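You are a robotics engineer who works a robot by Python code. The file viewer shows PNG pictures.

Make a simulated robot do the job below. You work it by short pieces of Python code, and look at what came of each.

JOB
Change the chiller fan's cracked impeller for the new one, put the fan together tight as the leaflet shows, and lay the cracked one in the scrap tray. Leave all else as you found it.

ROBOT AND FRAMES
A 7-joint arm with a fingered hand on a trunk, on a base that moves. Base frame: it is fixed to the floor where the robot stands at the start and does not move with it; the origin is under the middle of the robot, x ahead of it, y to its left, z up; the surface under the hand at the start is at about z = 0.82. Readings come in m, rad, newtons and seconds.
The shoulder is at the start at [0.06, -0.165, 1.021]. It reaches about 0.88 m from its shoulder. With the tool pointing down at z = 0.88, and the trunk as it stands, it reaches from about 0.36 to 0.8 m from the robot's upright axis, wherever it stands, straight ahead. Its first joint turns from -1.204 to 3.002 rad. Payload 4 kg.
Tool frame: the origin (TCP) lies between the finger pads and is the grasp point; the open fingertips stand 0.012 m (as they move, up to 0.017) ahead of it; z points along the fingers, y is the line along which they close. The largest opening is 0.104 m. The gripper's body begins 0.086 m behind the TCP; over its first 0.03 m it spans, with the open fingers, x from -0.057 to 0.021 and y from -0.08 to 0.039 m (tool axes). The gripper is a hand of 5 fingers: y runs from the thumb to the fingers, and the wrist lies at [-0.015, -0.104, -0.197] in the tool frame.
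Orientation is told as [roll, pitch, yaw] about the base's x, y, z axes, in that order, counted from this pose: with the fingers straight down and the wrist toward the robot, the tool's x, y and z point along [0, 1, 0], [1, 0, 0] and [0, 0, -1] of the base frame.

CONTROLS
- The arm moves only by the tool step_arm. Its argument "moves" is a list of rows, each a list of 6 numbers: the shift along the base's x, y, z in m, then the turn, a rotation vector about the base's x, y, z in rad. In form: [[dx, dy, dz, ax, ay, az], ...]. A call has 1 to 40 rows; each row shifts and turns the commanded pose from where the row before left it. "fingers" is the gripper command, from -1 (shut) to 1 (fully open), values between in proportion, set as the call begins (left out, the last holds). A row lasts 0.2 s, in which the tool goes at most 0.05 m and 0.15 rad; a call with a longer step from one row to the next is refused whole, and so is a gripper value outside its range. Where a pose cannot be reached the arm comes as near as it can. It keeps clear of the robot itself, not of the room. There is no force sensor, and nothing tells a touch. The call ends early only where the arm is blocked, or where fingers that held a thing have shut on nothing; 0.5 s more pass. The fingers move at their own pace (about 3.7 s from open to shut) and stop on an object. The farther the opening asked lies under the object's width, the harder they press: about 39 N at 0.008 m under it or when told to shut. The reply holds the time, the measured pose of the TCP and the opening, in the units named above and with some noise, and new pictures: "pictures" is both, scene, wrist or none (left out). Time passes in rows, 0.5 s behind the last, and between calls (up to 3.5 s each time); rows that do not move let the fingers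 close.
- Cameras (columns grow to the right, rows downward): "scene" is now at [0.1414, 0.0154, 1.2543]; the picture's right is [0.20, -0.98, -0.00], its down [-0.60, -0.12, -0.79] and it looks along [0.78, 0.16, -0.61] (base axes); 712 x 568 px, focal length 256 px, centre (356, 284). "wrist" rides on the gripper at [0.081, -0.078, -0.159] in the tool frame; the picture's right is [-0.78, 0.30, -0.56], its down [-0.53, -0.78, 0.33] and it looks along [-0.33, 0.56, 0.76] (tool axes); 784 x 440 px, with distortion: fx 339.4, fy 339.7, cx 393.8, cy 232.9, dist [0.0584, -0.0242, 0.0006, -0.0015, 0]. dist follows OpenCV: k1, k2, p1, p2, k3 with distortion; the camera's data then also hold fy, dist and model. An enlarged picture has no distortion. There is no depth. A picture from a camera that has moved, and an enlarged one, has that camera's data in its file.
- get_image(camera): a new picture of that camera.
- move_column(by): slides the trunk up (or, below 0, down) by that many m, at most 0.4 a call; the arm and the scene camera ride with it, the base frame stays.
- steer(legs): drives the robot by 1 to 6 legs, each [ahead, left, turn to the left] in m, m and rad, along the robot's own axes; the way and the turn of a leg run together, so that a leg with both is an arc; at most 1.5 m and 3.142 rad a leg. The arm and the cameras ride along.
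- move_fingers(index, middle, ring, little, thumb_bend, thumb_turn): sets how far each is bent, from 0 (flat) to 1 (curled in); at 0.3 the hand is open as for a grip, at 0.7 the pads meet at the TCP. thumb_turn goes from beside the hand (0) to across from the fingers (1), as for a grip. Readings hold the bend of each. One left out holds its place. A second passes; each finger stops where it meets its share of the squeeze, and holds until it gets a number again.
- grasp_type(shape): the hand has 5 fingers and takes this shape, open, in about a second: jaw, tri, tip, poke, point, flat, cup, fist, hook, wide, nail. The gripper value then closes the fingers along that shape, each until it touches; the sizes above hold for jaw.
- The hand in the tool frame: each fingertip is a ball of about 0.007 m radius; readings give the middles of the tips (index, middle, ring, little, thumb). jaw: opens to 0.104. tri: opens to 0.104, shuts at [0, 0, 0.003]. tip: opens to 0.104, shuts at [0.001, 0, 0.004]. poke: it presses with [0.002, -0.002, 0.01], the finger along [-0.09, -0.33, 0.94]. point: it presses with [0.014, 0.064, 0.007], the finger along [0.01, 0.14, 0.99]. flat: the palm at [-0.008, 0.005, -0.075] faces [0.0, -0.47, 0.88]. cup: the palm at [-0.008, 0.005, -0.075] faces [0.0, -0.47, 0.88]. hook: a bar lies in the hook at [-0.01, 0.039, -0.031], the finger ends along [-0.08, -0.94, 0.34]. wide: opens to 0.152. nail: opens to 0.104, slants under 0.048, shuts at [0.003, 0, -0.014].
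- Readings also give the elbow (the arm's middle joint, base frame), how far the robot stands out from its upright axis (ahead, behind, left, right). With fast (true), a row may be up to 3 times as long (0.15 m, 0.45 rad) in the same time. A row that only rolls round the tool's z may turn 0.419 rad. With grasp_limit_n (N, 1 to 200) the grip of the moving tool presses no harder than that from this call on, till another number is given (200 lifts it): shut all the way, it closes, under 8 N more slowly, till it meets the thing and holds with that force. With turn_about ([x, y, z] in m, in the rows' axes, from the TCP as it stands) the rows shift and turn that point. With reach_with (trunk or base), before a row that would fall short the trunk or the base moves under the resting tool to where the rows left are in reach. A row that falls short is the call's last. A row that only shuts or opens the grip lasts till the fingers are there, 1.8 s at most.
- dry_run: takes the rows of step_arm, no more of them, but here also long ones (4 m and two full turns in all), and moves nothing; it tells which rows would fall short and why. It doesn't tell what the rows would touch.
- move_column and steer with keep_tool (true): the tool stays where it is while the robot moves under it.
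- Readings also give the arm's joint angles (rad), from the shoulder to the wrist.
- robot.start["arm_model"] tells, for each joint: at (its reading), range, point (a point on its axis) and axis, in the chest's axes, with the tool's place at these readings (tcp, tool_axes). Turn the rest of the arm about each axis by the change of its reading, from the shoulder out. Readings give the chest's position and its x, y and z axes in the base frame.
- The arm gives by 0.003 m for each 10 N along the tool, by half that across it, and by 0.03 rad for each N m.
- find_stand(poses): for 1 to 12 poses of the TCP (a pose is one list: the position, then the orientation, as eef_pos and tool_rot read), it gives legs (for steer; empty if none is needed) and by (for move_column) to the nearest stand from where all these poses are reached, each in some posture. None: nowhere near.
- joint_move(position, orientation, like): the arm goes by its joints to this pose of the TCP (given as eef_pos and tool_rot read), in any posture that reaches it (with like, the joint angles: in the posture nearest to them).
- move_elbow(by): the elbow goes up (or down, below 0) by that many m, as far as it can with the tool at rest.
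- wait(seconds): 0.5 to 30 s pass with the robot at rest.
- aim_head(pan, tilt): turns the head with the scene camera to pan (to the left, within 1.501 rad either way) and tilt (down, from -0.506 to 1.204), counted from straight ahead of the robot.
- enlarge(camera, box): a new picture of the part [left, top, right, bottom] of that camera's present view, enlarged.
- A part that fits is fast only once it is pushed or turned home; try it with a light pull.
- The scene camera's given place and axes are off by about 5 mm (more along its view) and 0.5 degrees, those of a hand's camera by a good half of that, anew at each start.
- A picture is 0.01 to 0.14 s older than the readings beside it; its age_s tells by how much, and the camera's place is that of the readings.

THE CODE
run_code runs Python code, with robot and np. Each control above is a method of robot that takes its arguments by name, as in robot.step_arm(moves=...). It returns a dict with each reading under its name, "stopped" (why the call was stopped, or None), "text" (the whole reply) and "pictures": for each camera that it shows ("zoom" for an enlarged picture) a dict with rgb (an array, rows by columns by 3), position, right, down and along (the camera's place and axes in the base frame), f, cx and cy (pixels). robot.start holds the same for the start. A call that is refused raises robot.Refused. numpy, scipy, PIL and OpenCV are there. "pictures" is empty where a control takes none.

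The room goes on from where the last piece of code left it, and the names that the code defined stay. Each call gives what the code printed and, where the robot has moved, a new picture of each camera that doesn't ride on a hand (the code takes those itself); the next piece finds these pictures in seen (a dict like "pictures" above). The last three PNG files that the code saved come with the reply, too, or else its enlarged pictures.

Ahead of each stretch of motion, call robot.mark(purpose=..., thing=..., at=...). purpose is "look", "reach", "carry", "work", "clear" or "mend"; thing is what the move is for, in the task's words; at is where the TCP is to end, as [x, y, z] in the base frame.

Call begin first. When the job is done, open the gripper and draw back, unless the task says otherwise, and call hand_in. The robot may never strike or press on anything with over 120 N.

Request:
begin()

```text
The code runs in /workdir/runs/start0.
t: 0.0
eef_pos: [0.6172, -0.1062, 1.0193]
tool_rot: [0.0, 0.002, 0.001]
gripper_width: 0.1039
shape: jaw
bend: [0.3, 0.3, 0.3, 0.3, 0.3, 0.97]
fingertips: [[0.0057, 0.0578, 0.0028], [-0.0105, 0.0593, 0.0045], [-0.0275, 0.0593, 0.0006], [-0.0423, 0.0569, -0.0192], [0.0003, -0.0586, 0.0015]]
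joint angles: [1.733, 0.635, -1.208, 1.585, -1.957, 1.632, -2.274]
elbow: [0.3402, -0.3535, 1.0743]
trunk travel left (down, up): [-0.516, 0.394]
robot x, y, heading: [-0.0012, -0.0012, -0.001]
stands out: [0.693, 0.24, 0.24, 0.432]
chest position: [0.0034, -0.0021, 1.0216]
chest axes: [[1.0, 0.0, -0.003], [0.0, 1.0, 0.0023], [0.003, -0.0023, 1.0]]
head pan, tilt: [0.206, 0.653]
at 0 s; pictures: scene
```

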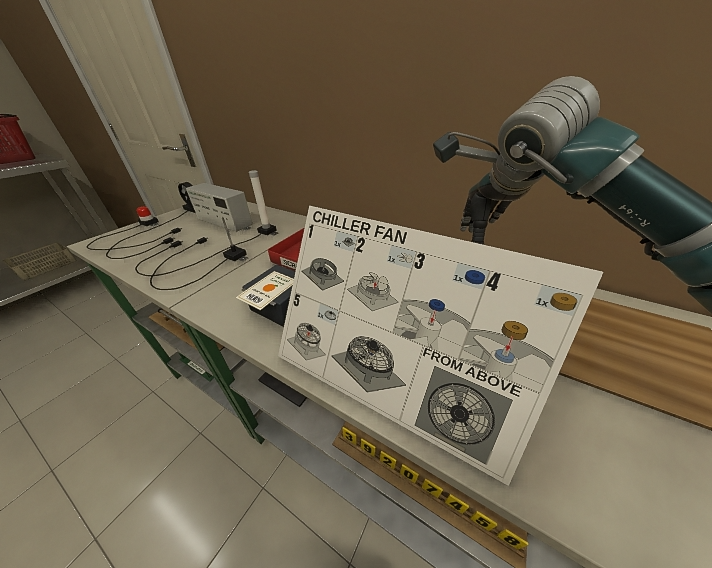

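```python
from PIL import Image
def save(p,name):
    Image.fromarray(np.asarray(p['rgb']).astype(np.uint8)).save(name)
print(robot.start.keys())
r=robot.enlarge(camera='scene',box=[275,195,610,490]); save(r['pictures']['zoom'],'a.png')
r=robot.get_image(camera='wrist'); save(r['pictures']['wrist'],'b.png')
print(r['text'])
print({k:v for k,v in r['pictures']['wrist'].items() if k!='rgb'})
print(robot.start['arm_model'])
```

```text
dict_keys(['stopped', 'text', 't', 'eef_pos', 'tool_rot', 'gripper_width', 'shape', 'bend', 'fingertips', 'joint angles', 'elbow', 'trunk travel left (down, up)', 'robot x, y, heading', 'stands out', 'chest position', 'chest axes', 'head pan, tilt', 'pictures', 'arm_model'])
taken
{'position': array([ 0.5383, -0.0267,  1.1757]), 'right': array([ 0.2959, -0.7779,  0.5543]), 'down': array([-0.7779, -0.5331, -0.3329]), 'along': array([ 0.5544, -0.3328, -0.7628]), 'f': 339.4, 'cx': 393.8, 'cy': 232.9, 'fy': 339.7, 'dist': array([ 0.0584, -0.0242,  0.0006, -0.0015,  0.    ]), 'model': 'radial', 'age_s': 0.051}
{'at': [1.73259, 0.63513, -1.20864, 1.58546, -1.95651, 1.63171, -2.27416], 'range': [[-1.15192, 2.96706], [-0.40143, 2.56563], [-2.56563, 2.56563], [0.03491, 2.51327], [-2.86234, 2.86234], [-2.00713, 2.00713], [-3.00197, 3.00197]], 'point': [[0.0569, -0.0926, 0.0003], [0.0569, -0.1626, 0.0005], [0.1379, -0.2231, 0.0141], [0.3367, -0.3492, 0.0546], [0.4016, -0.2827, 0.1021], [0.5055, -0.1168, 0.1972], [0.5388, -0.117, 0.1534]], 'axis': [[0.0, -1.0, 0.0023], [0.1641, -0.0023, -0.9864], [0.7941, -0.5929, 0.1334], [-0.3608, -0.2832, 0.8886], [0.4775, 0.7624, 0.4368], [-0.6066, 0.6457, -0.4639], [0.6054, -0.003, -0.7959]], 'slides': [False, False, False, False, False, False, False], 'tcp': [0.6109, -0.1025, 0.0003], 'tool_axes': [[0.0007, 1.0, -0.0033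], [1.0, -0.0006, 0.0045], [0.0045, -0.0033, -1.0]]}
at 0 s; pictures: a.png, b.png
```

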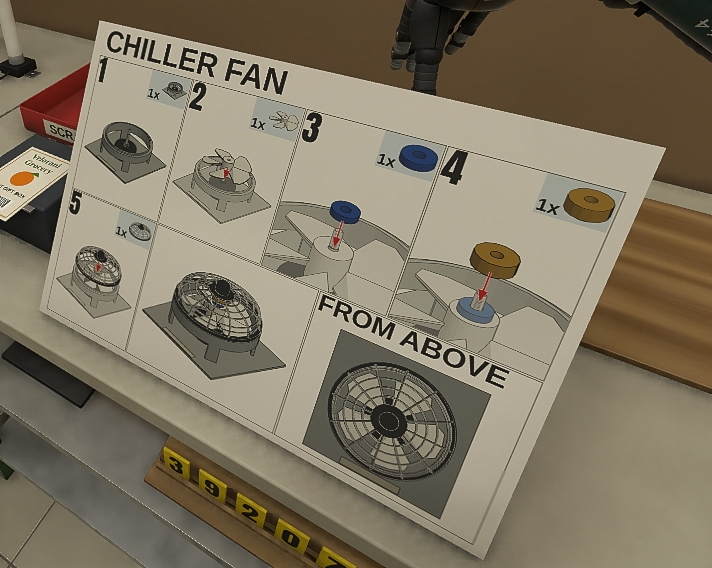

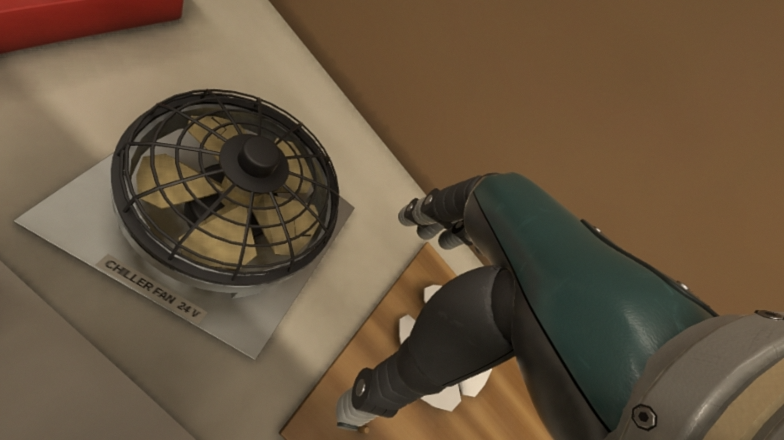

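```python
r=robot.enlarge(camera='scene',box=[295,215,425,320]); save(r['pictures']['zoom'],'a.png')
r=robot.enlarge(camera='scene',box=[275,290,425,410]); save(r['pictures']['zoom'],'b.png')
r=robot.enlarge(camera='wrist',box=[80,70,380,320]); save(r['pictures']['zoom'],'c.png')
```

```text
at 0 s; pictures: a.png, b.png, c.png
```

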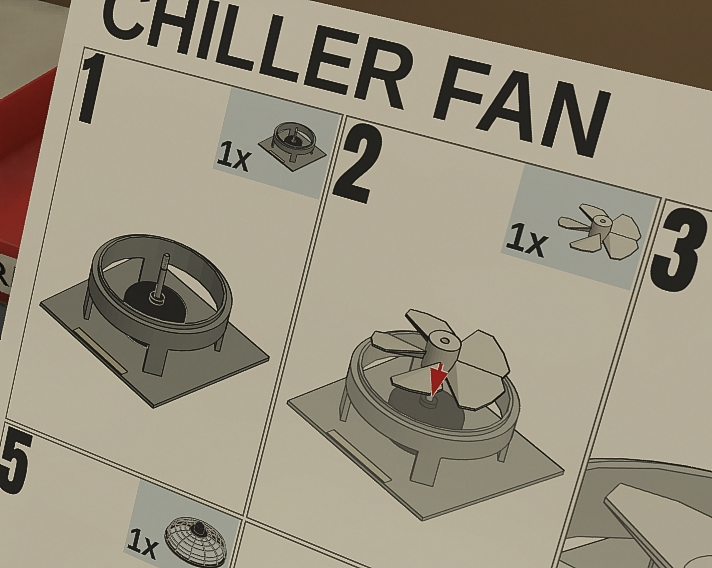

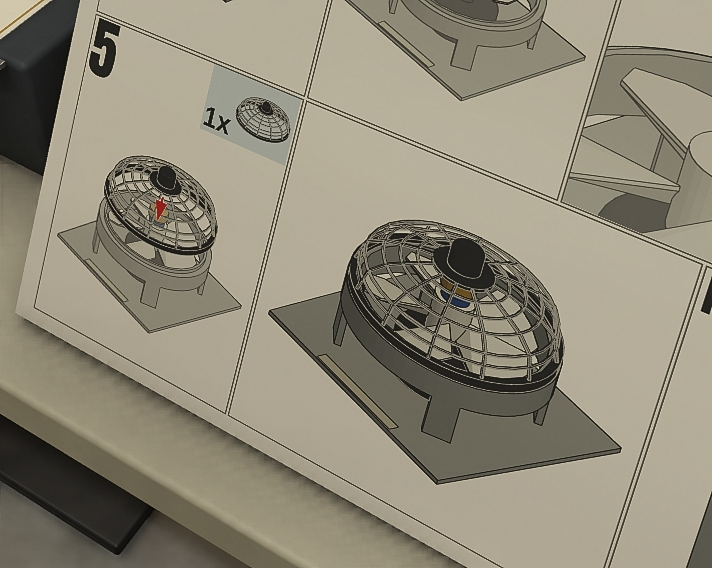

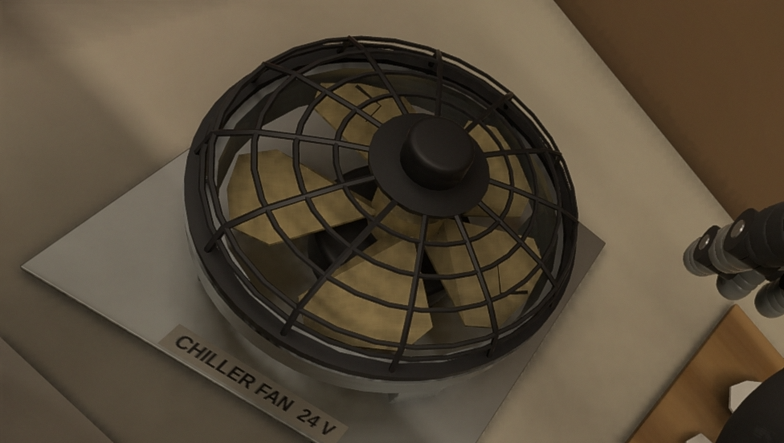

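```python
r=robot.enlarge(camera='scene',box=[385,250,500,350]); save(r['pictures']['zoom'],'a.png')
r=robot.enlarge(camera='scene',box=[455,270,595,390]); save(r['pictures']['zoom'],'b.png')
r=robot.enlarge(camera='scene',box=[395,345,545,470]); save(r['pictures']['zoom'],'c.png')
```

```text
at 0 s; pictures: a.png, b.png, c.png
```

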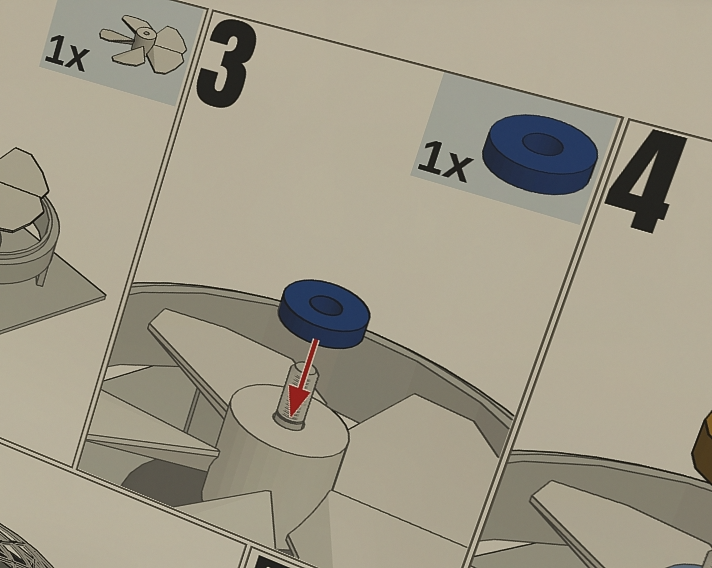

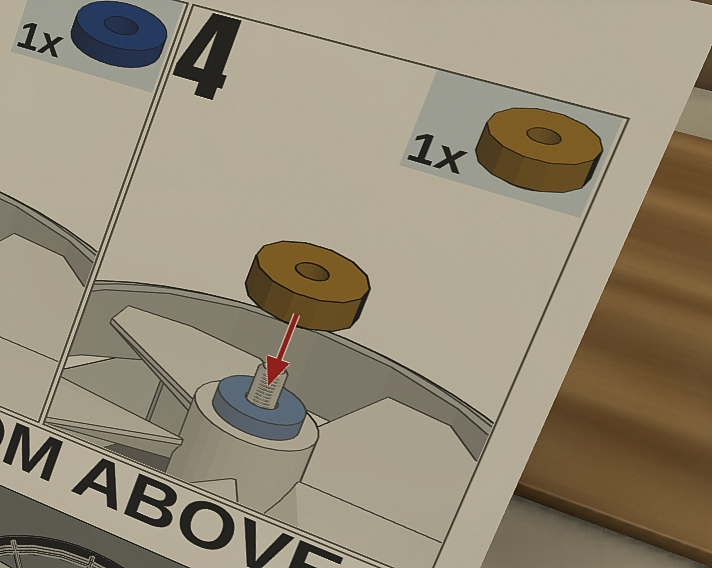

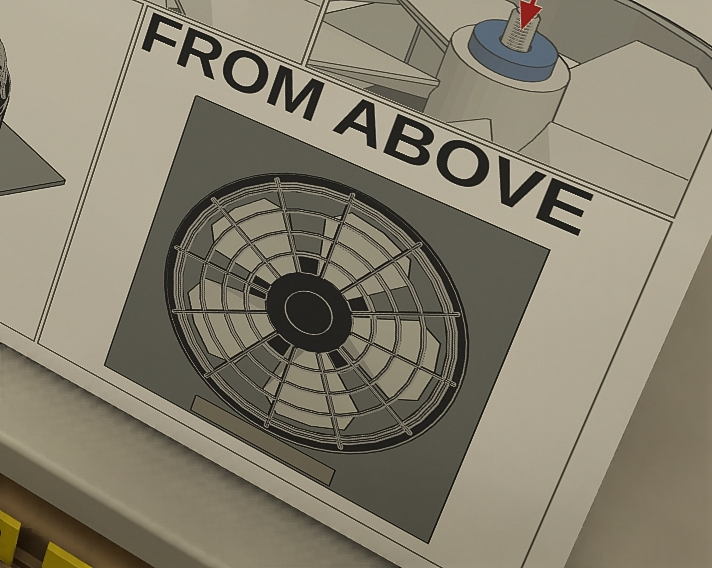

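```python
import cv2
from scipy.spatial.transform import Rotation as Rot
np.set_printoptions(precision=4,suppress=True,linewidth=150)
def ray(p,u,v):
    f=p['f'];fy=p.get('fy',f)
    if p.get('dist') is not None:
        K=np.array([[f,0,p['cx']],[0,fy,p['cy']],[0,0,1]])
        x,y=cv2.undistortPoints(np.array([[[u,v]]],float),K,np.array(p['dist'],float))[0,0]
    else:
        x,y=(u-p['cx'])/f,(v-p['cy'])/fy
    d=np.array(p['along'])+x*np.array(p['right'])+y*np.array(p['down'])
    return np.array(p['position']),d/np.linalg.norm(d)
def onz(p,u,v,z):
    o,d=ray(p,u,v); return o+d*(z-o[2])/d[2]
def proj(p,X):
    X=np.atleast_2d(X)-np.array(p['position'])
    c=np.stack([X@np.array(p['right']),X@np.array(p['down']),X@np.array(p['along'])],1)
    f=p['f'];fy=p.get('fy',f)
    K=np.array([[f,0,p['cx']],[0,fy,p['cy']],[0,0,1]])
    d=np.array(p['dist'],float) if p.get('dist') is not None else np.zeros(5)
    return cv2.projectPoints(c,np.zeros(3),np.zeros(3),K,d)[0][:,0]
def tri(obs):
    A=np.zeros((3,3));b=np.zeros(3)
    rs=[ray(*o) for o in obs]
    for o,d in rs:
        M=np.eye(3)-np.outer(d,d);A+=M;b+=M@o
    X=np.linalg.solve(A,b)
    return X,[float(np.linalg.norm(np.cross(X-o,d))) for o,d in rs]
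S0=robot.start['pictures']['scene']
W0=robot.get_image(camera='wrist')['pictures']['wrist']
bl=onz(S0,278,356,.82);br=onz(S0,510,485,.82);print(bl,br,np.linalg.norm(bl-br))
e=(br-bl)/np.linalg.norm(br-bl)
for b_,px in((bl,(309,206)),(br,(603,271))):
    o,d=ray(S0,*px);t=((b_-o)@e)/(d@e);print(o+t*d)
for px in[(15,221),(256,359),(354,208)]: print('plate',onz(W0,*px,.824))
for z in(.88,.9,.92,.94):print('knob',onz(W0,261,152,z))
print('imp',onz(W0,445,350,.85),'tray',onz(W0,182,20,.82),onz(W0,0,53,.82))
print('board',onz(W0,428,243,.83),onz(W0,280,433,.83))
print('wall',onz(W0,270,0,.82),onz(W0,420,185,.82))
```

```text
[0.4271 0.2389 0.82  ] [ 0.2934 -0.1679  0.82  ] 0.42828508944044363
[0.5691 0.1923 1.084 ]
[ 0.4431 -0.2171  1.0826]
plate [0.6072 0.1093 0.824 ]
plate [ 0.5868 -0.0957  0.824 ]
plate [ 0.7908 -0.1154  0.824 ]
knob [0.7434 0.004  0.88  ]
knob [0.7295 0.0019 0.9   ]
knob [ 0.7157 -0.0001  0.92  ]
knob [ 0.7018 -0.0022  0.94  ]
imp [ 0.6749 -0.286   0.85  ] tray [0.8756 0.1567 0.82  ] [0.7208 0.211  0.82  ]
board [ 0.8089 -0.2326  0.83  ] [ 0.5412 -0.1439  0.83  ]
wall [1.0064 0.118  0.82  ] [ 0.9012 -0.1946  0.82  ]
at 0 s; pictures: none, as the robot has not moved
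```

```python
AM=robot.start['arm_model']
q0=np.array(AM['at']);PT=np.array(AM['point']);AX=np.array(AM['axis']);AX/=np.linalg.norm(AX,axis=1)[:,None]
RNG=np.array(AM['range']);TCP0=np.array(AM['tcp']);RT0=np.array(AM['tool_axes']).T
R0=np.array([[0,1,0],[1,0,0],[0,0,-1.]]).T
def Rtool(rpy): return Rot.from_euler('xyz',rpy).as_matrix()@R0
def rv(a,t):
    K=np.array([[0,-a[2],a[1]],[a[2],0,-a[0]],[-a[1],a[0],0]]);return np.eye(3)+np.sin(t)*K+(1-np.cos(t))*K@K
def fk(q,cp,cR):
    R=cR.copy();t=np.array(cp,float);P=[];A=[]
    for i in range(7):
        P.append(R@PT[i]+t);A.append(R@AX[i])
        Ri=rv(AX[i],q[i]-q0[i]);t=t+R@(PT[i]-Ri@PT[i]);R=R@Ri
    return R@TCP0+t,R@RT0,np.array(P),np.array(A)
def ik(pos,Rd,cp,cR,q,n=60):
    q=np.array(q,float)
    for _ in range(n):
        p,R,P,A=fk(q,cp,cR)
        e=np.r_[pos-p,0.3*Rot.from_matrix(Rd@R.T).as_rotvec()]
        if np.linalg.norm(e)<2e-4:break
        J=np.vstack([np.cross(A,p-P).T,0.3*A.T])
        dq=J.T@np.linalg.solve(J@J.T+4e-4*np.eye(6),e)
        q=np.clip(q+dq*min(1,.3/np.abs(dq).max()),RNG[:,0]+.03,RNG[:,1]-.03)
    return q,np.linalg.norm(e)
LTL=np.array([.5691,.1923,1.084]);LTR=np.array([.4431,-.2171,1.083])
uu,vv=np.meshgrid(np.linspace(0,1,44),np.linspace(0,1,16));uu=uu.ravel()[:,None];vv=vv.ravel()[:,None]
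LEAF=(bl*(1-uu)+br*uu)*(1-vv)+(LTL*(1-uu)+LTR*uu)*vv
def segd(a,b,X):
    d=b-a;t=np.clip((X-a)@d/max(d@d,1e-9),0,1);return np.linalg.norm(X-a-t[:,None]*d,axis=1).min()
def clear(q,cp,cR):
    p,R,P,A=fk(q,cp,cR)
    cam=p+R@np.array([.081,-.078,-.159])
    return dict(up=segd(P[1],P[3],LEAF)-.06,fore=segd(P[3],P[5],LEAF)-.05,wr=segd(P[5]-A[5]*.05,P[5]+A[5]*.05,LEAF)-.045,cam=segd(cam,cam,LEAF)-.03)
s=robot.start
cp=np.array(s['chest position']);cR=np.array(s['chest axes']).T
p,R,P,A=fk(np.array(s['joint angles']),cp,cR);print(p,P)
im=np.array(S0['rgb']).copy()
for X in list(P[3:])+[p,P[5]-A[5]*.05,P[5]+A[5]*.05]:
    u,v=proj(S0,X)[0];cv2.circle(im,(int(u),int(v)),3,(255,0,0),-1)
Image.fromarray(im).resize((1424,1136)).save('a.png')
for px in[(69,246),(230,345),(400,448),(610,566)]:print(onz(S0,*px,.82))
r=robot.enlarge(camera='scene',box=[420,60,712,320]); save(r['pictures']['zoom'],'b.png')
r=robot.enlarge(camera='scene',box=[200,200,340,340]); save(r['pictures']['zoom'],'c.png')
```

```text
[ 0.6144 -0.1047  1.0203] [[ 0.0603 -0.0947  1.0215]
 [ 0.0603 -0.1647  1.0216]
 [ 0.1413 -0.2252  1.0348]
 [ 0.3403 -0.3514  1.0745]
 [ 0.4053 -0.285   1.1221]
 [ 0.5094 -0.1194  1.2174]
 [ 0.5426 -0.1196  1.1735]]
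[0.7075 1.1541 0.82  ]
[0.4326 0.3516 0.82  ]
[ 0.3085 -0.0167  0.82  ]
[ 0.2358 -0.2599  0.82  ]
at 0 s; pictures: a.png, b.png, c.png
```

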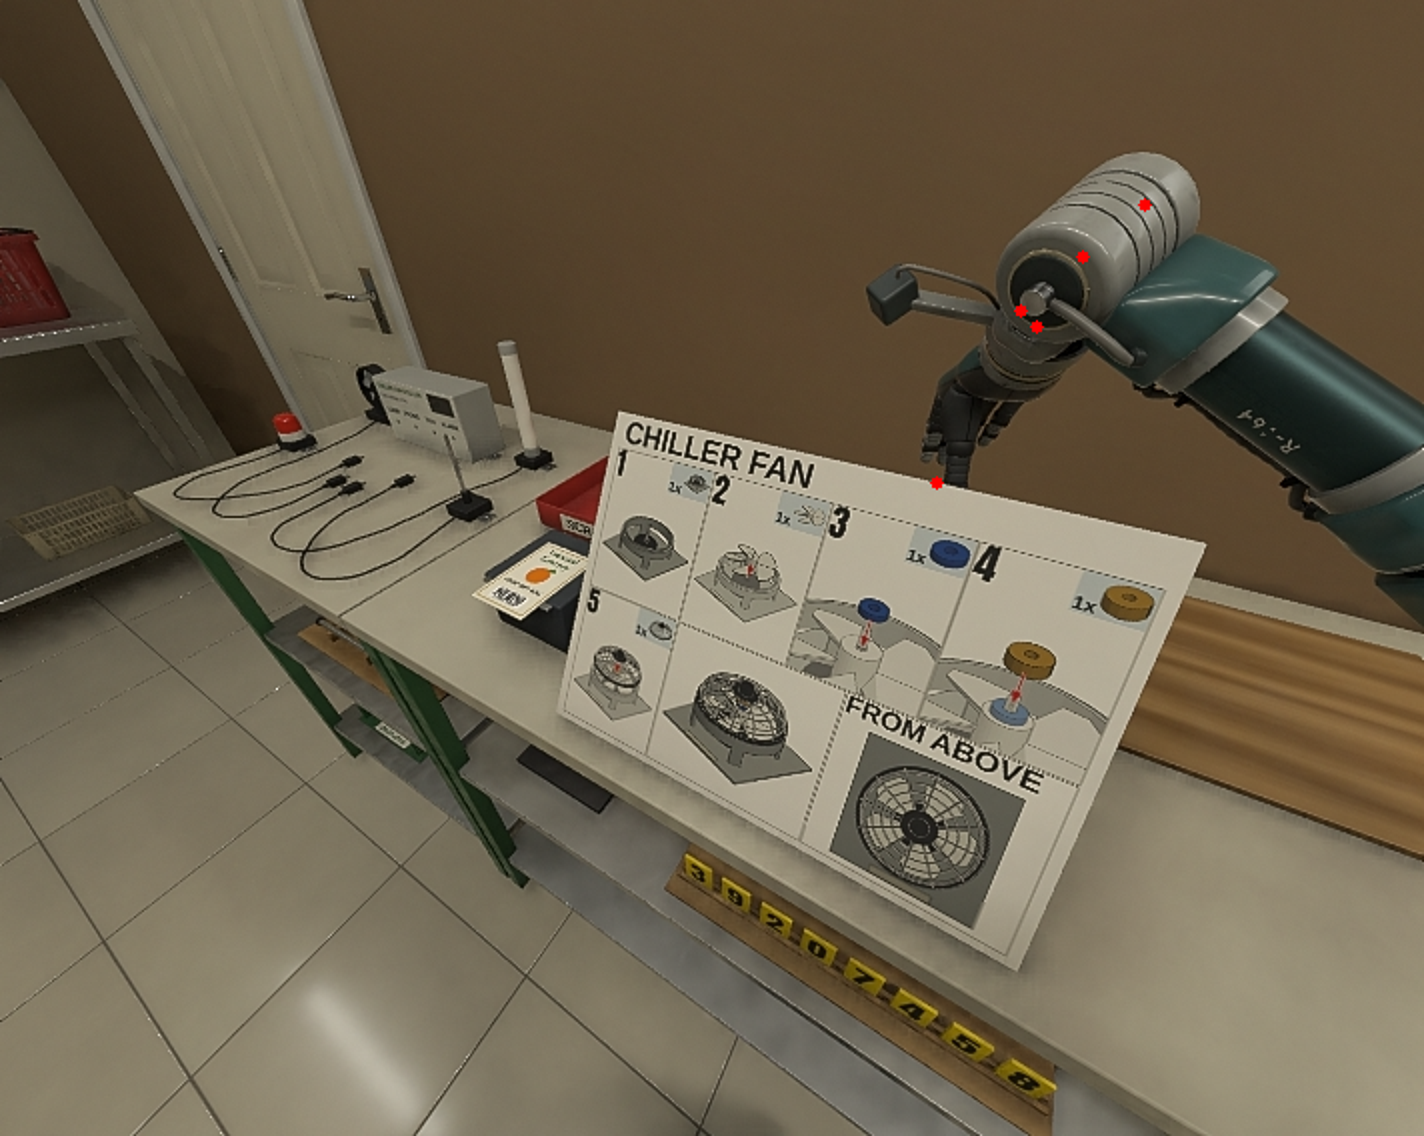

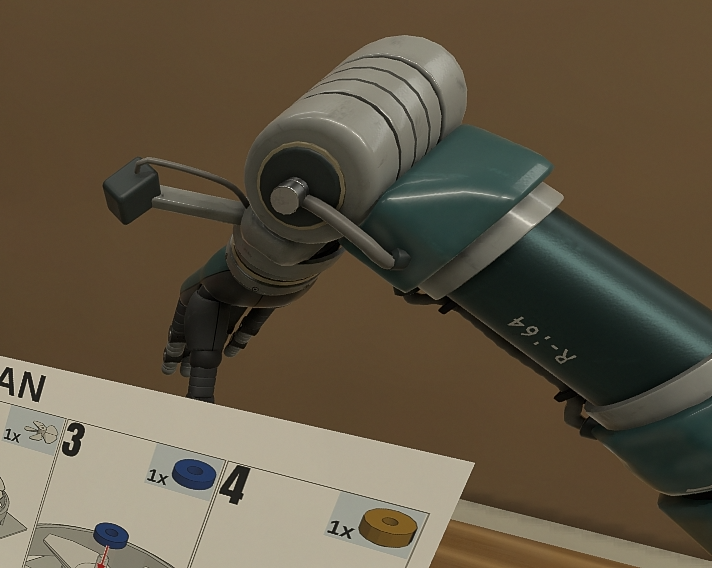

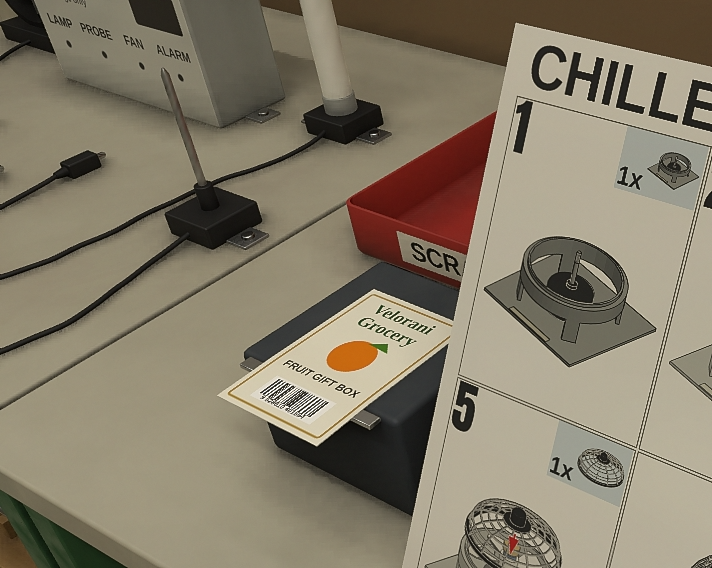

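```python
def swivel(q,pos,Rd,cp,cR,dz):
    # nudge elbow by dz in the null space
    for _ in range(int(abs(dz)/.005)):
        p,R,P,A=fk(q,cp,cR)
        J=np.vstack([np.cross(A,p-P).T,A.T]);n=np.linalg.svd(J)[2][-1]
        ez=(np.cross(A[:3],P[3]-P[:3]).T@n[:3])[2]
        if abs(ez)<.01:break
        q,e=ik(pos,Rd,cp,cR,q+n*np.clip(np.sign(dz)*.005/ez,-.1,.1))
    return q
for hd in(0,30,55):
  for up in(.25,.32,.38):
    cR_=Rot.from_euler('z',hd,degrees=True).as_matrix();cp_=np.array([0,0,1.0216+up])
    out=[]
    q=q0.copy()
    for yaw in range(-60,151,30):
        q,e=ik(np.array([.70,0,.90]),Rtool([0,0,np.radians(yaw)]),cp_,cR_,q0,200)
        c=clear(q,cp_,cR_)
        out.append(f"{yaw}:{'ok' if e<1e-3 else 'NO'} {min(c.values()):.3f}")
    print(hd,up,out)
for yaw in (0,.6,1.2,1.8):
    print(robot.find_stand(poses=[[.70,0,.90,0,0,yaw]])['text'])
```

```text
0 0.25 ['-60:ok -0.004', '-30:ok -0.006', '0:ok -0.005', '30:ok -0.001', '60:NO 0.007', '90:NO 0.029', '120:NO 0.029', '150:NO 0.035']
0 0.32 ['-60:NO 0.003', '-30:ok -0.003', '0:ok 0.002', '30:ok 0.019', '60:NO 0.037', '90:NO 0.049', '120:NO 0.053', '150:NO 0.061']
0 0.38 ['-60:NO -0.012', '-30:ok -0.003', '0:ok 0.003', '30:NO 0.035', '60:NO 0.053', '90:NO 0.060', '120:NO 0.079', '150:NO 0.082']
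30 0.25 ['-60:ok 0.009', '-30:ok -0.005', '0:ok 0.003', '30:ok 0.031', '60:NO 0.019', '90:NO 0.004', '120:NO 0.039', '150:NO 0.025']
30 0.32 ['-60:ok 0.009', '-30:ok -0.006', '0:ok 0.003', '30:ok 0.031', '60:NO 0.038', '90:NO 0.058', '120:NO 0.071', '150:NO 0.070']
30 0.38 ['-60:ok 0.009', '-30:ok -0.006', '0:ok 0.004', '30:ok 0.031', '60:NO 0.050', '90:NO 0.080', '120:NO 0.079', '150:NO 0.096']
55 0.25 ['-60:ok 0.006', '-30:ok -0.006', '0:ok 0.006', '30:ok 0.032', '60:NO 0.002', '90:NO -0.021', '120:NO 0.030', '150:NO 0.032']
55 0.32 ['-60:ok 0.006', '-30:ok -0.006', '0:ok 0.009', '30:ok 0.038', '60:NO 0.035', '90:NO 0.039', '120:NO 0.069', '150:NO 0.072']
55 0.38 ['-60:ok 0.006', '-30:ok -0.005', '0:ok 0.012', '30:ok 0.044', '60:ok 0.059', '90:NO 0.082', '120:NO 0.090', '150:NO 0.095']
legs: [[0.0, 0.0, 0.262]]
by: 0.0
legs: [[0.075, 0.075, 0.0]]
by: 0.0
legs: [[0.075, 0.075, 0.0], [0.0, 0.0, 0.262]]
by: 0.0
legs: [[0.075, 0.075, 0.0], [0.0, 0.0, 0.524]]
by: 0.0
at 0 s; pictures: scene
```

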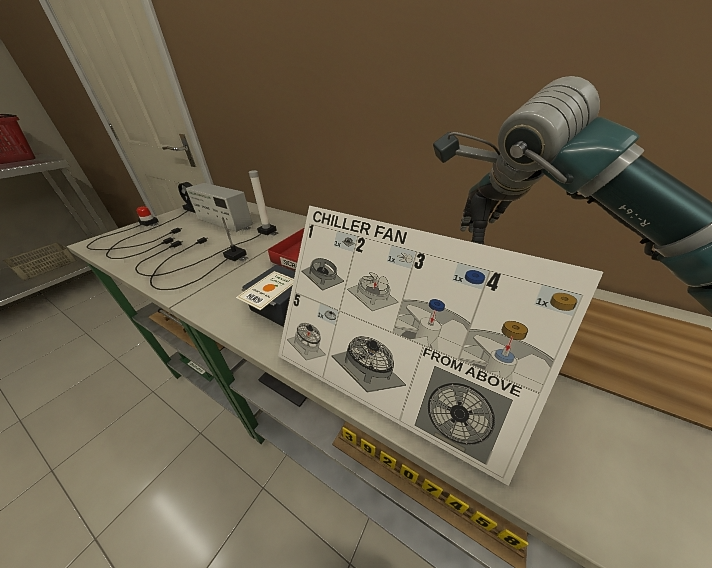

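```python
robot.mark(purpose='reach',thing='chiller fan',at=[0.617,-0.106,1.019])
r=robot.move_column(by=0.35,keep_tool=True);print(r['text'])
robot.mark(purpose='look',thing='chiller fan',at=[0.617,-0.106,1.019])
r=robot.aim_head(pan=0.0,tilt=1.0);print(r['text'])
S1=r['pictures']['scene'];print({k:v for k,v in S1.items() if k!='rgb'})
```

```text
t: 5.8
eef_pos: [0.6176, -0.1067, 1.0191]
tool_rot: [0.0, 0.002, -0.001]
gripper_width: 0.1039
shape: jaw
bend: [0.3, 0.3, 0.3, 0.3, 0.3, 0.97]
fingertips: [[0.0057, 0.0578, 0.0028], [-0.0105, 0.0593, 0.0045], [-0.0275, 0.0593, 0.0006], [-0.0423, 0.0569, -0.0192], [0.0003, -0.0586, 0.0015]]
joint angles: [1.166, 0.696, -1.466, 1.649, -2.477, 1.107, -2.005]
elbow: [0.3121, -0.3681, 1.2639]
trunk travel left (down, up): [-0.866, 0.044]
robot x, y, heading: [-0.0012, -0.0012, -0.001]
stands out: [0.694, 0.24, 0.24, 0.441]
chest position: [0.0029, -0.0039, 1.3717]
chest axes: [[1.0, 0.0, -0.0029], [0.0, 1.0, 0.0024], [0.0029, -0.0024, 1.0]]
head pan, tilt: [0.206, 0.651]
t: 7.0
eef_pos: [0.6174, -0.1066, 1.0191]
tool_rot: [0.0, 0.002, 0.001]
gripper_width: 0.1039
shape: jaw
bend: [0.3, 0.3, 0.3, 0.3, 0.3, 0.97]
fingertips: [[0.0057, 0.0578, 0.0028], [-0.0105, 0.0593, 0.0045], [-0.0275, 0.0593, 0.0006], [-0.0423, 0.0569, -0.0192], [0.0003, -0.0586, 0.0015]]
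joint angles: [1.166, 0.696, -1.466, 1.649, -2.477, 1.107, -2.005]
elbow: [0.3121, -0.3681, 1.2639]
trunk travel left (down, up): [-0.866, 0.044]
robot x, y, heading: [-0.0012, -0.0012, -0.001]
stands out: [0.693, 0.24, 0.24, 0.441]
chest position: [0.0028, -0.0039, 1.3714]
chest axes: [[1.0, 0.0, -0.0029], [0.0, 1.0, 0.0024], [0.0029, -0.0024, 1.0]]
head pan, tilt: [0.002, 1.0]
{'position': array([ 0.1261, -0.0038,  1.5753]), 'right': array([ 0.0009, -1.    , -0.0024]), 'down': array([-0.8433,  0.0005, -0.5374]), 'along': array([ 0.5374,  0.0025, -0.8433]), 'f': 256.2, 'cx': 356.0, 'cy': 284.0, 'age_s': 0.054}
at 7 s; pictures: scene
```

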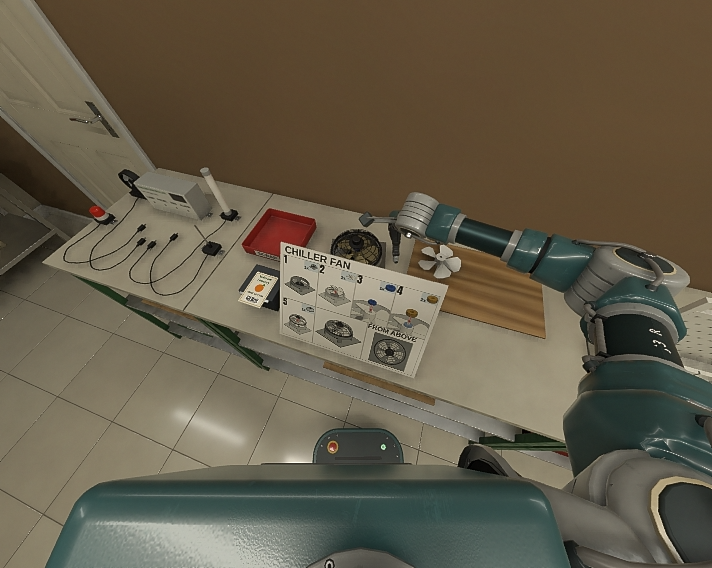

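```python
def zoom(cam,box,name=None):
    p=robot.enlarge(camera=cam,box=[int(round(b)) for b in box])['pictures']['zoom']
    if name: save(p,name)
    return p
Z1=zoom('scene',[230,170,490,378],'a.png')
Z2=zoom('scene',[300,200,419,295],'b.png')
Z3=zoom('scene',[385,210,504,305],'c.png')
print({k:v for k,v in Z2.items() if k!='rgb'})
```

```text
{'position': array([ 0.1261, -0.0038,  1.5753]), 'right': array([ 0.0009, -1.    , -0.0024]), 'down': array([-0.8433,  0.0005, -0.5374]), 'along': array([ 0.5374,  0.0025, -0.8433]), 'f': 1531.6, 'cx': 335.1, 'cy': 502.2, 'age_s': 0.054}
at 7 s; pictures: a.png, b.png, c.png
```

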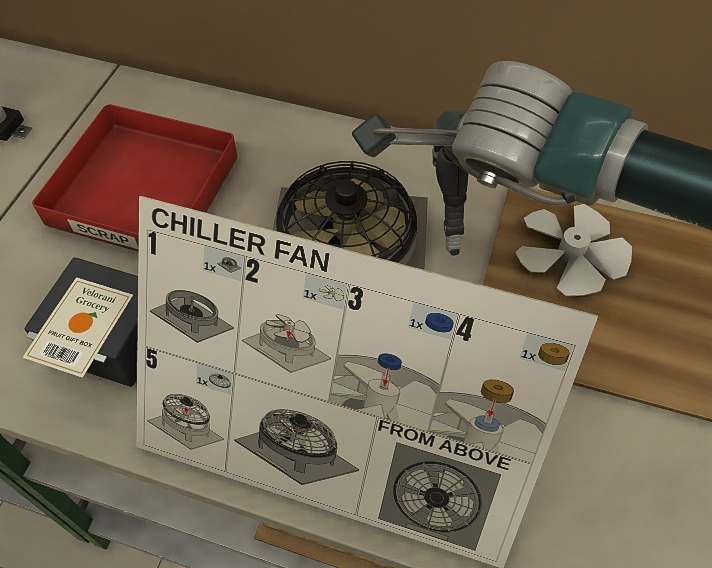

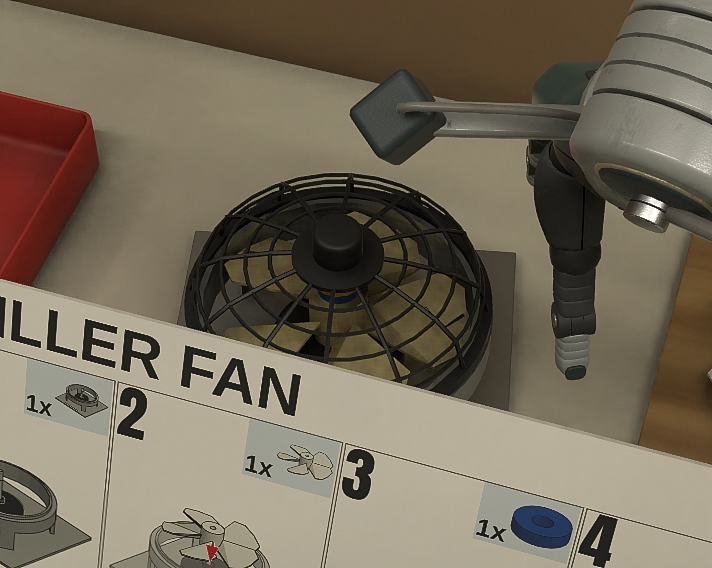

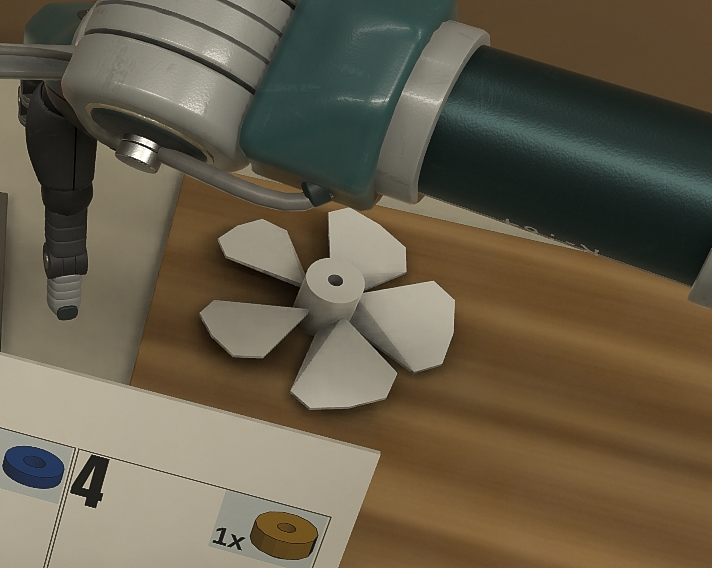

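```python
WZ=zoom('wrist',[195,120,326,194],'a.png')
WZ2=zoom('wrist',[80,70,380,320])
print('knob',tri([(Z2,337,229),(WZ2,443,146)]))
print('plate far right',tri([(Z2,516,253),(WZ2,605,243)]))
print('LTL',tri([(S0,309.5,206),(Z1,139,196)]),'LTR',tri([(S0,603,271),(Z1,598,316)]))
print('BL',tri([(S0,278,356),(Z1,136,449)]),'BR',tri([(S0,510,485),(S1,413.5,378)]))
print('board corner',tri([(Z1,508,190),(WZ2,737,304)]))
for px in[(108,104),(236,134),(32,203)]:print('tray rim',onz(Z1,*px,.865))
print('tray foot',onz(Z1,46,225,.82),onz(Z1,238,158,.82))
for z in (.86,.87,.88):print('hub',onz(Z3,335.5,280,z))
for px in [(546,338),(440,311),(543,287)]:print('board',onz(S1,*px,.83))
print('base front',onz(S1,358,428,.25),onz(S1,314,455,.25),onz(S1,358,428,.3),onz(S1,314,455,.3))
zoom('scene',[270,390,520,500],'b.png')
```

```text
knob (array([ 0.6845, -0.0045,  0.9671]), [0.0019329174881226137, 0.0019329174881226915])
plate far right (array([ 0.7872, -0.1156,  0.8322]), [0.0022446484883380186, 0.0022446484883379366])
LTL (array([0.565 , 0.1894, 1.0857]), [0.0002917107202976383, 0.0002917107202977093]) LTR (array([ 0.432 , -0.2094,  1.0887]), [0.0006675401741542581, 0.0006675401741543181])
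BL (array([0.415 , 0.2302, 0.8379]), [0.0005639071264548712, 0.0005639071264547909]) BR (array([ 0.2883, -0.1616,  0.8348]), [0.00013114064535650112, 0.00013114064535650825])
board corner (array([ 0.8155, -0.2363,  0.8209]), [0.0017202281753229346, 0.0017202281753230817])
tray rim [0.9443 0.351  0.865 ]
tray rim [0.8809 0.1553 0.865 ]
tray rim [0.7508 0.4173 0.865 ]
tray foot [0.7501 0.4148 0.82  ] [0.8782 0.1582 0.82  ]
hub [ 0.696  -0.3033  0.86  ]
hub [ 0.688  -0.2992  0.87  ]
hub [ 0.6801 -0.295   0.88  ]
board [ 0.4063 -0.5785  0.83  ]
board [ 0.4975 -0.273   0.83  ]
board [ 0.5885 -0.6406  0.83  ]
base front [ 0.1995 -0.0096  0.25  ] [0.0979 0.1801 0.25  ] [ 0.1967 -0.0094  0.3   ] [0.0989 0.1732 0.3   ]
at 7 s; pictures: a.png, b.png
```

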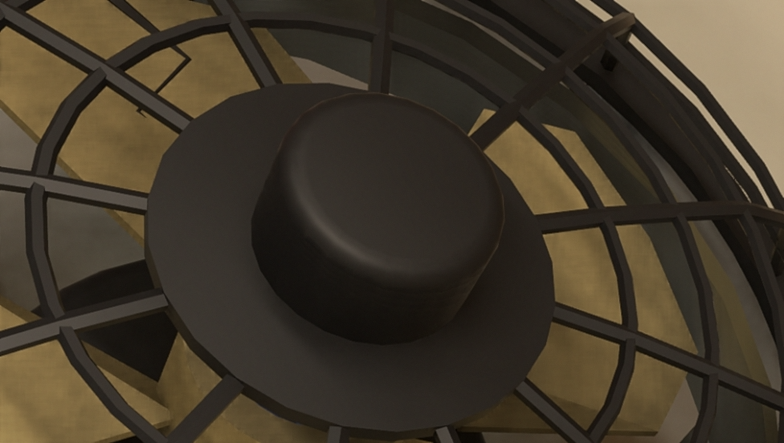

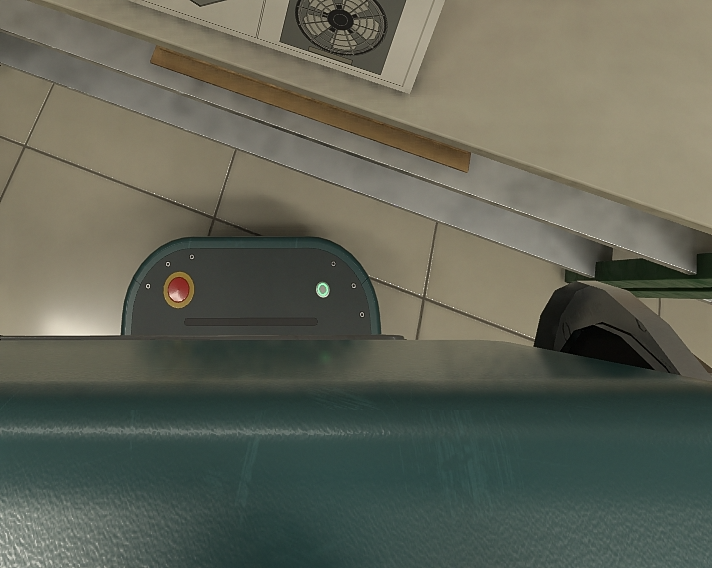

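```python
LTL=np.array([.565,.1894,1.087]);LTR=np.array([.432,-.2094,1.088]);bl=np.array([.415,.2302,.836]);br=np.array([.2883,-.1616,.835])
LEAF=(bl*(1-uu)+br*uu)*(1-vv)+(LTL*(1-uu)+LTR*uu)*vv
nT=np.array([.949,-.316,0]);lT=np.array([.316,.949,0])
r=robot.dry_run(moves=[[0.067,0.10,-0.05,0,0,.3],[0,0,-.05,0,0,0],[0,0,0,0,0,.3],[0,0,0,0,0,.3],[0,0,0,0,0,.3],[0,0,0,0,0,.3]])
print(r)
for z in(.15,.2,.25,.3):print('shelf',z,onz(S1,400,409,z)@nT)
print('leg foot',onz(S0,261,444,0)@nT,onz(S0,261,444,0)@lT,onz(S1,267,371,0)@nT,onz(S1,469,443,0)@nT,onz(S1,469,443,0)@lT)
q1=np.array([1.166,0.696,-1.466,1.649,-2.477,1.107,-2.005])
qf=q1.copy();qf[4]+=np.pi;qf[5]*=-1;qf[6]+=np.pi
FAN=np.array([.6845,-.0045,.92])
for name,qs in(('same',q1),('flip',qf)):
 for hd,lat in((0,.2),(0,.3),(30,.1),(30,.2),(30,.3),(55,.2)):
    cR_=Rot.from_euler('z',hd,degrees=True).as_matrix();cp_=nT*.045+lT*lat+[0,0,1.372]
    out={}
    qm,e=ik(FAN,Rtool([0,0,0]),cp_,cR_,qs,200)
    for rng in(range(0,181,10),range(0,-181,-10)):
        q=qm
        for yaw in rng:
            q,e=ik(FAN,Rtool([0,0,np.radians(yaw)]),cp_,cR_,q,100)
            if e>1e-3:break
            if yaw%30==0: out[yaw]=f"{min(clear(q,cp_,cR_).values())*1000:.0f}/{np.minimum(q-RNG[:,0],RNG[:,1]-q).min():.2f}"
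    print(name,hd,lat,sorted(out.items()))
```

```text
{'stopped': None, 'text': 'would fall short: row 4, 5, 6 (row 4: joint 7 at its end (1 is at the shoulder); short by 0.0 m and 0.297 rad; the last pose is in reach with the trunk moved by -0.1 m; with reach_with the robot looks for a place from which the rows are in reach)\nfingertips at the last pose, as now bent (base frame): [[0.681, 0.052, 0.915], [0.698, 0.052, 0.914], [0.715, 0.051, 0.918], [0.73, 0.048, 0.937], [0.679, -0.065, 0.917]]', 'would fall short': 'row 4, 5, 6 (row 4: joint 7 at its end (1 is at the shoulder); short by 0.0 m and 0.297 rad; the last pose is in reach with the trunk moved by -0.1 m; with reach_with the robot looks for a place from which the rows are in reach)', 'fingertips at the last pose, as now bent (base frame)': [[0.681, 0.052, 0.915], [0.698, 0.052, 0.914], [0.715, 0.051, 0.918], [0.73, 0.048, 0.937], [0.679, -0.065, 0.917]], 'pictures': {}}
shelf 0.15 0.34393565755097694
shelf 0.2 0.33611042926391543
shelf 0.25 0.3282852009768538
shelf 0.3 0.32045997268979226
leg foot 0.321460781146503 0.6634206978027318 0.3165485640639534 0.3244082234469844 -0.5138865077609182
same 0 0.2 [(-150, '62/0.11'), (-120, '31/0.06'), (-90, '22/0.17'), (-60, '1/0.15'), (-30, '-15/0.13'), (0, '-6/0.24'), (30, '29/0.24')]
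same 0 0.3 [(-180, '63/0.06'), (-150, '45/0.03'), (-120, '30/0.07'), (-90, '27/0.24'), (-60, '2/0.18'), (-30, '-15/0.14'), (0, '-5/0.30')]
same 30 0.1 [(-180, '58/0.07'), (-150, '59/0.04'), (-120, '63/0.07'), (-90, '37/0.19'), (-60, '-2/0.37'), (-30, '-15/0.22'), (0, '-2/0.14'), (30, '29/0.36')]
same 30 0.2 [(-180, '84/0.17'), (-150, '90/0.15'), (-120, '91/0.20'), (-90, '36/0.33'), (-60, '-2/0.39'), (-30, '-15/0.18'), (0, '-0/0.04'), (30, '29/0.31')]
same 30 0.3 []
same 55 0.2 [(0, '-4/0.03'), (30, '33/0.03'), (60, '50/0.03'), (90, '93/0.03')]
flip 0 0.2 [(-150, '62/0.11'), (-120, '31/0.06'), (-90, '22/0.17'), (-60, '1/0.40'), (-30, '-15/0.74'), (0, '-6/0.92'), (30, '29/0.80'), (60, '50/0.88'), (90, '80/0.73'), (120, '88/0.49')]
flip 0 0.3 [(-150, '46/0.03'), (-120, '31/0.07'), (-90, '27/0.24'), (-60, '2/0.51'), (-30, '-15/0.85'), (0, '-5/0.87'), (30, '33/0.70'), (60, '50/0.73'), (90, '80/0.67'), (120, '90/0.50'), (150, '92/0.26')]
flip 30 0.1 [(-120, '63/0.07'), (-90, '37/0.19'), (-60, '-2/0.39'), (-30, '-15/0.71'), (0, '-2/0.76'), (30, '29/0.84'), (60, '50/0.77'), (90, '93/0.52'), (120, '129/0.57'), (150, '123/0.48'), (180, '122/0.24')]
flip 30 0.2 [(-120, '91/0.10'), (-90, '36/0.33'), (-60, '-2/0.54'), (-30, '-15/0.68'), (0, '-0/0.69'), (30, '29/0.81'), (60, '50/0.38'), (90, '93/0.35'), (120, '135/0.49'), (150, '136/0.51'), (180, '137/0.22')]
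flip 30 0.3 [(-120, '93/0.13'), (-90, '36/0.39'), (-60, '-2/0.65'), (-30, '-14/0.65'), (0, '5/0.71'), (30, '33/0.55'), (60, '50/0.31'), (90, '93/0.30'), (120, '150/0.29'), (150, '162/0.26'), (180, '164/0.20')]
flip 55 0.2 [(-90, '36/0.20'), (-60, '1/0.36'), (-30, '-5/0.48'), (0, '28/0.47'), (30, '33/0.11')]
at 7 s; pictures: scene
```

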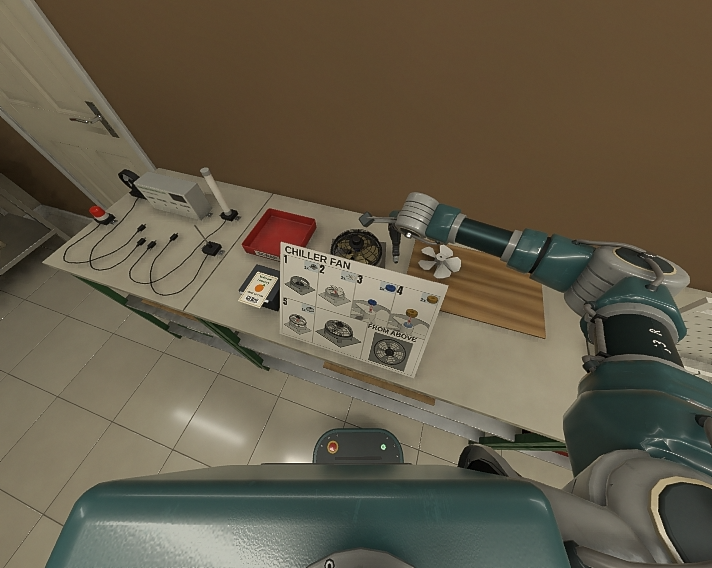

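```python
def track(q,cp,cR,way,n=12):
    # way: list of (pos,yawdeg)
    res=[]
    for (p0,y0),(p1,y1) in zip(way[:-1],way[1:]):
        cm=9;em=0;jm=9
        for t in np.linspace(0,1,n):
            q,e=ik(np.array(p0)*(1-t)+np.array(p1)*t,Rtool([0,0,np.radians(y0*(1-t)+y1*t)]),cp,cR,q,100)
            cm=min(cm,min(clear(q,cp,cR).values()));em=max(em,e);jm=min(jm,np.minimum(q-RNG[:,0],RNG[:,1]-q).min())
        res.append(f"{'ok' if em<1e-3 else 'NO'} c{cm*1000:.0f} j{jm:.2f} e{q[3]:.2f}")
    return q,res
F=FAN
way=[(F+[0,0,.1],70),(F,70),(F+[0,0,.1],70),([.62,-.46,1.02],40),([.62,-.46,.88],40),([.62,-.46,1.02],40),([.69,-.30,1.0],60),([.69,-.30,.86],60),([.69,-.30,1.0],60),(F+[0,0,.1],70),([.81,.29,1.02],70),([.81,.29,.87],70)]
for hd,lat in((15,.15),(15,.22),(25,.12),(25,.18),(25,.24),(35,.15)):
    cR_=Rot.from_euler('z',hd,degrees=True).as_matrix();cp_=nT*.035+lT*lat+[0,0,1.372]
    q,e=ik(way[0][0],Rtool([0,0,0]),cp_,cR_,qf,200)
    q,_=track(q,cp_,cR_,[(way[0][0],0),way[0]])
    print(hd,lat,q,fk(q,cp_,cR_)[2][3]);print('   ',track(q,cp_,cR_,way)[1])
    print('   ',track(q,cp_,cR_,[way[0],(F,70),(F,35),(F,100),(F,130),(F,160),(F,180)])[1])
zoom('wrist',[320,160,540,440],'a.png');
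```

```text
15 0.15 [ 1.1461  1.1382 -1.4527  1.4607  1.9356 -0.8079 -0.8944] [ 0.3979 -0.2632  1.3096]
    ['ok c62 j0.84 e1.26', 'ok c62 j0.84 e1.46', 'NO c99 j0.09 e0.12', 'NO c118 j0.09 e0.36', 'NO c118 j0.09 e0.12', 'NO c106 j0.09 e0.68', 'NO c50 j0.09 e0.19', 'NO c50 j0.09 e0.68', 'ok c32 j0.52 e1.46', 'ok c20 j0.20 e0.24', 'NO c26 j0.03 e0.06']
    ['ok c62 j0.84 e1.26', 'ok c34 j0.84 e1.53', 'ok c34 j0.70 e0.96', 'ok c95 j0.51 e0.61', 'ok c90 j0.11 e0.14', 'NO c88 j0.03 e0.17']
15 0.22 [ 1.0935  1.2793 -1.4325  1.478   2.0556 -0.8331 -1.0664] [ 0.3841 -0.2267  1.3224]
    ['ok c62 j0.69 e1.28', 'ok c62 j0.69 e1.48', 'NO c99 j0.15 e0.19', 'NO c91 j0.15 e0.32', 'NO c91 j0.16 e0.20', 'NO c133 j0.09 e0.12', 'NO c33 j0.09 e0.36', 'NO c33 j0.09 e0.12', 'NO c39 j0.09 e1.48', 'ok c20 j0.58 e0.81', 'NO c46 j0.03 e0.06']
    ['ok c62 j0.69 e1.28', 'ok c34 j0.69 e1.55', 'ok c34 j0.62 e1.00', 'ok c97 j0.51 e0.72', 'ok c103 j0.31 e0.55', 'ok c105 j0.09 e0.58']
25 0.12 [ 1.0867  1.3207 -1.445   1.5303  1.9736 -0.7251 -0.8637] [ 0.4127 -0.2755  1.3276]
    ['ok c62 j0.75 e1.34', 'ok c62 j0.75 e1.53', 'NO c99 j0.03 e0.48', 'NO c111 j0.03 e0.17', 'NO c111 j0.09 e0.51', 'ok c154 j0.47 e0.84', 'NO c58 j0.09 e0.12', 'NO c58 j0.09 e0.83', 'ok c96 j0.78 e1.53', 'ok c50 j0.45 e0.48', 'NO c32 j0.03 e0.06']
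    ['ok c62 j0.75 e1.34', 'ok c34 j0.75 e1.59', 'ok c34 j0.61 e1.05', 'ok c111 j0.59 e0.75', 'ok c107 j0.34 e0.51', 'ok c107 j0.15 e0.48']
25 0.18 [ 1.0229  1.4456 -1.4301  1.5503  2.1097 -0.7305 -1.0375] [ 0.4014 -0.2441  1.3435]
    ['ok c62 j0.58 e1.36', 'ok c62 j0.58 e1.55', 'NO c99 j0.03 e0.12', 'NO c97 j0.09 e0.23', 'NO c97 j0.09 e0.12', 'NO c132 j0.09 e0.60', 'NO c52 j0.09 e0.19', 'NO c53 j0.09 e0.59', 'ok c92 j0.56 e1.55', 'ok c37 j0.81 e0.86', 'NO c43 j0.09 e0.12']
    ['ok c62 j0.58 e1.36', 'ok c34 j0.58 e1.61', 'ok c34 j0.51 e1.09', 'ok c111 j0.53 e0.84', 'ok c118 j0.37 e0.69', 'ok c118 j0.17 e0.71']
25 0.24 [ 0.9641  1.5545 -1.4338  1.5369  2.2706 -0.7507 -1.2379] [ 0.3932 -0.205   1.3611]
    ['ok c62 j0.38 e1.34', 'ok c62 j0.38 e1.54', 'NO c99 j0.03 e0.18', 'NO c83 j0.15 e0.29', 'NO c83 j0.15 e0.18', 'NO c135 j0.09 e0.12', 'NO c43 j0.09 e0.36', 'NO c44 j0.09 e0.12', 'NO c99 j0.09 e1.54', 'ok c42 j0.82 e1.08', 'ok c13 j0.55 e0.59']
    ['ok c62 j0.38 e1.34', 'ok c34 j0.38 e1.61', 'ok c34 j0.36 e1.09', 'ok c111 j0.44 e0.87', 'ok c122 j0.36 e0.78', 'ok c123 j0.14 e0.83']
35 0.15 [ 0.9209  1.6199 -1.4353  1.5994  2.2521 -0.6211 -1.0957] [ 0.4192 -0.2459  1.3735]
    ['ok c62 j0.34 e1.41', 'ok c62 j0.34 e1.60', 'NO c99 j0.03 e0.12', 'NO c97 j0.03 e0.06', 'NO c97 j0.03 e0.12', 'NO c129 j0.03 e0.72', 'NO c65 j0.03 e0.23', 'NO c65 j0.03 e0.72', 'NO c35 j0.03 e1.61', 'NO c39 j0.03 e0.92', 'NO c46 j0.03 e0.12']
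    ['ok c62 j0.34 e1.41', 'ok c34 j0.34 e1.66', 'ok c34 j0.30 e1.16', 'ok c111 j0.36 e0.92', 'ok c133 j0.44 e0.79', 'ok c133 j0.21 e0.80']
at 7 s; pictures: a.png
```

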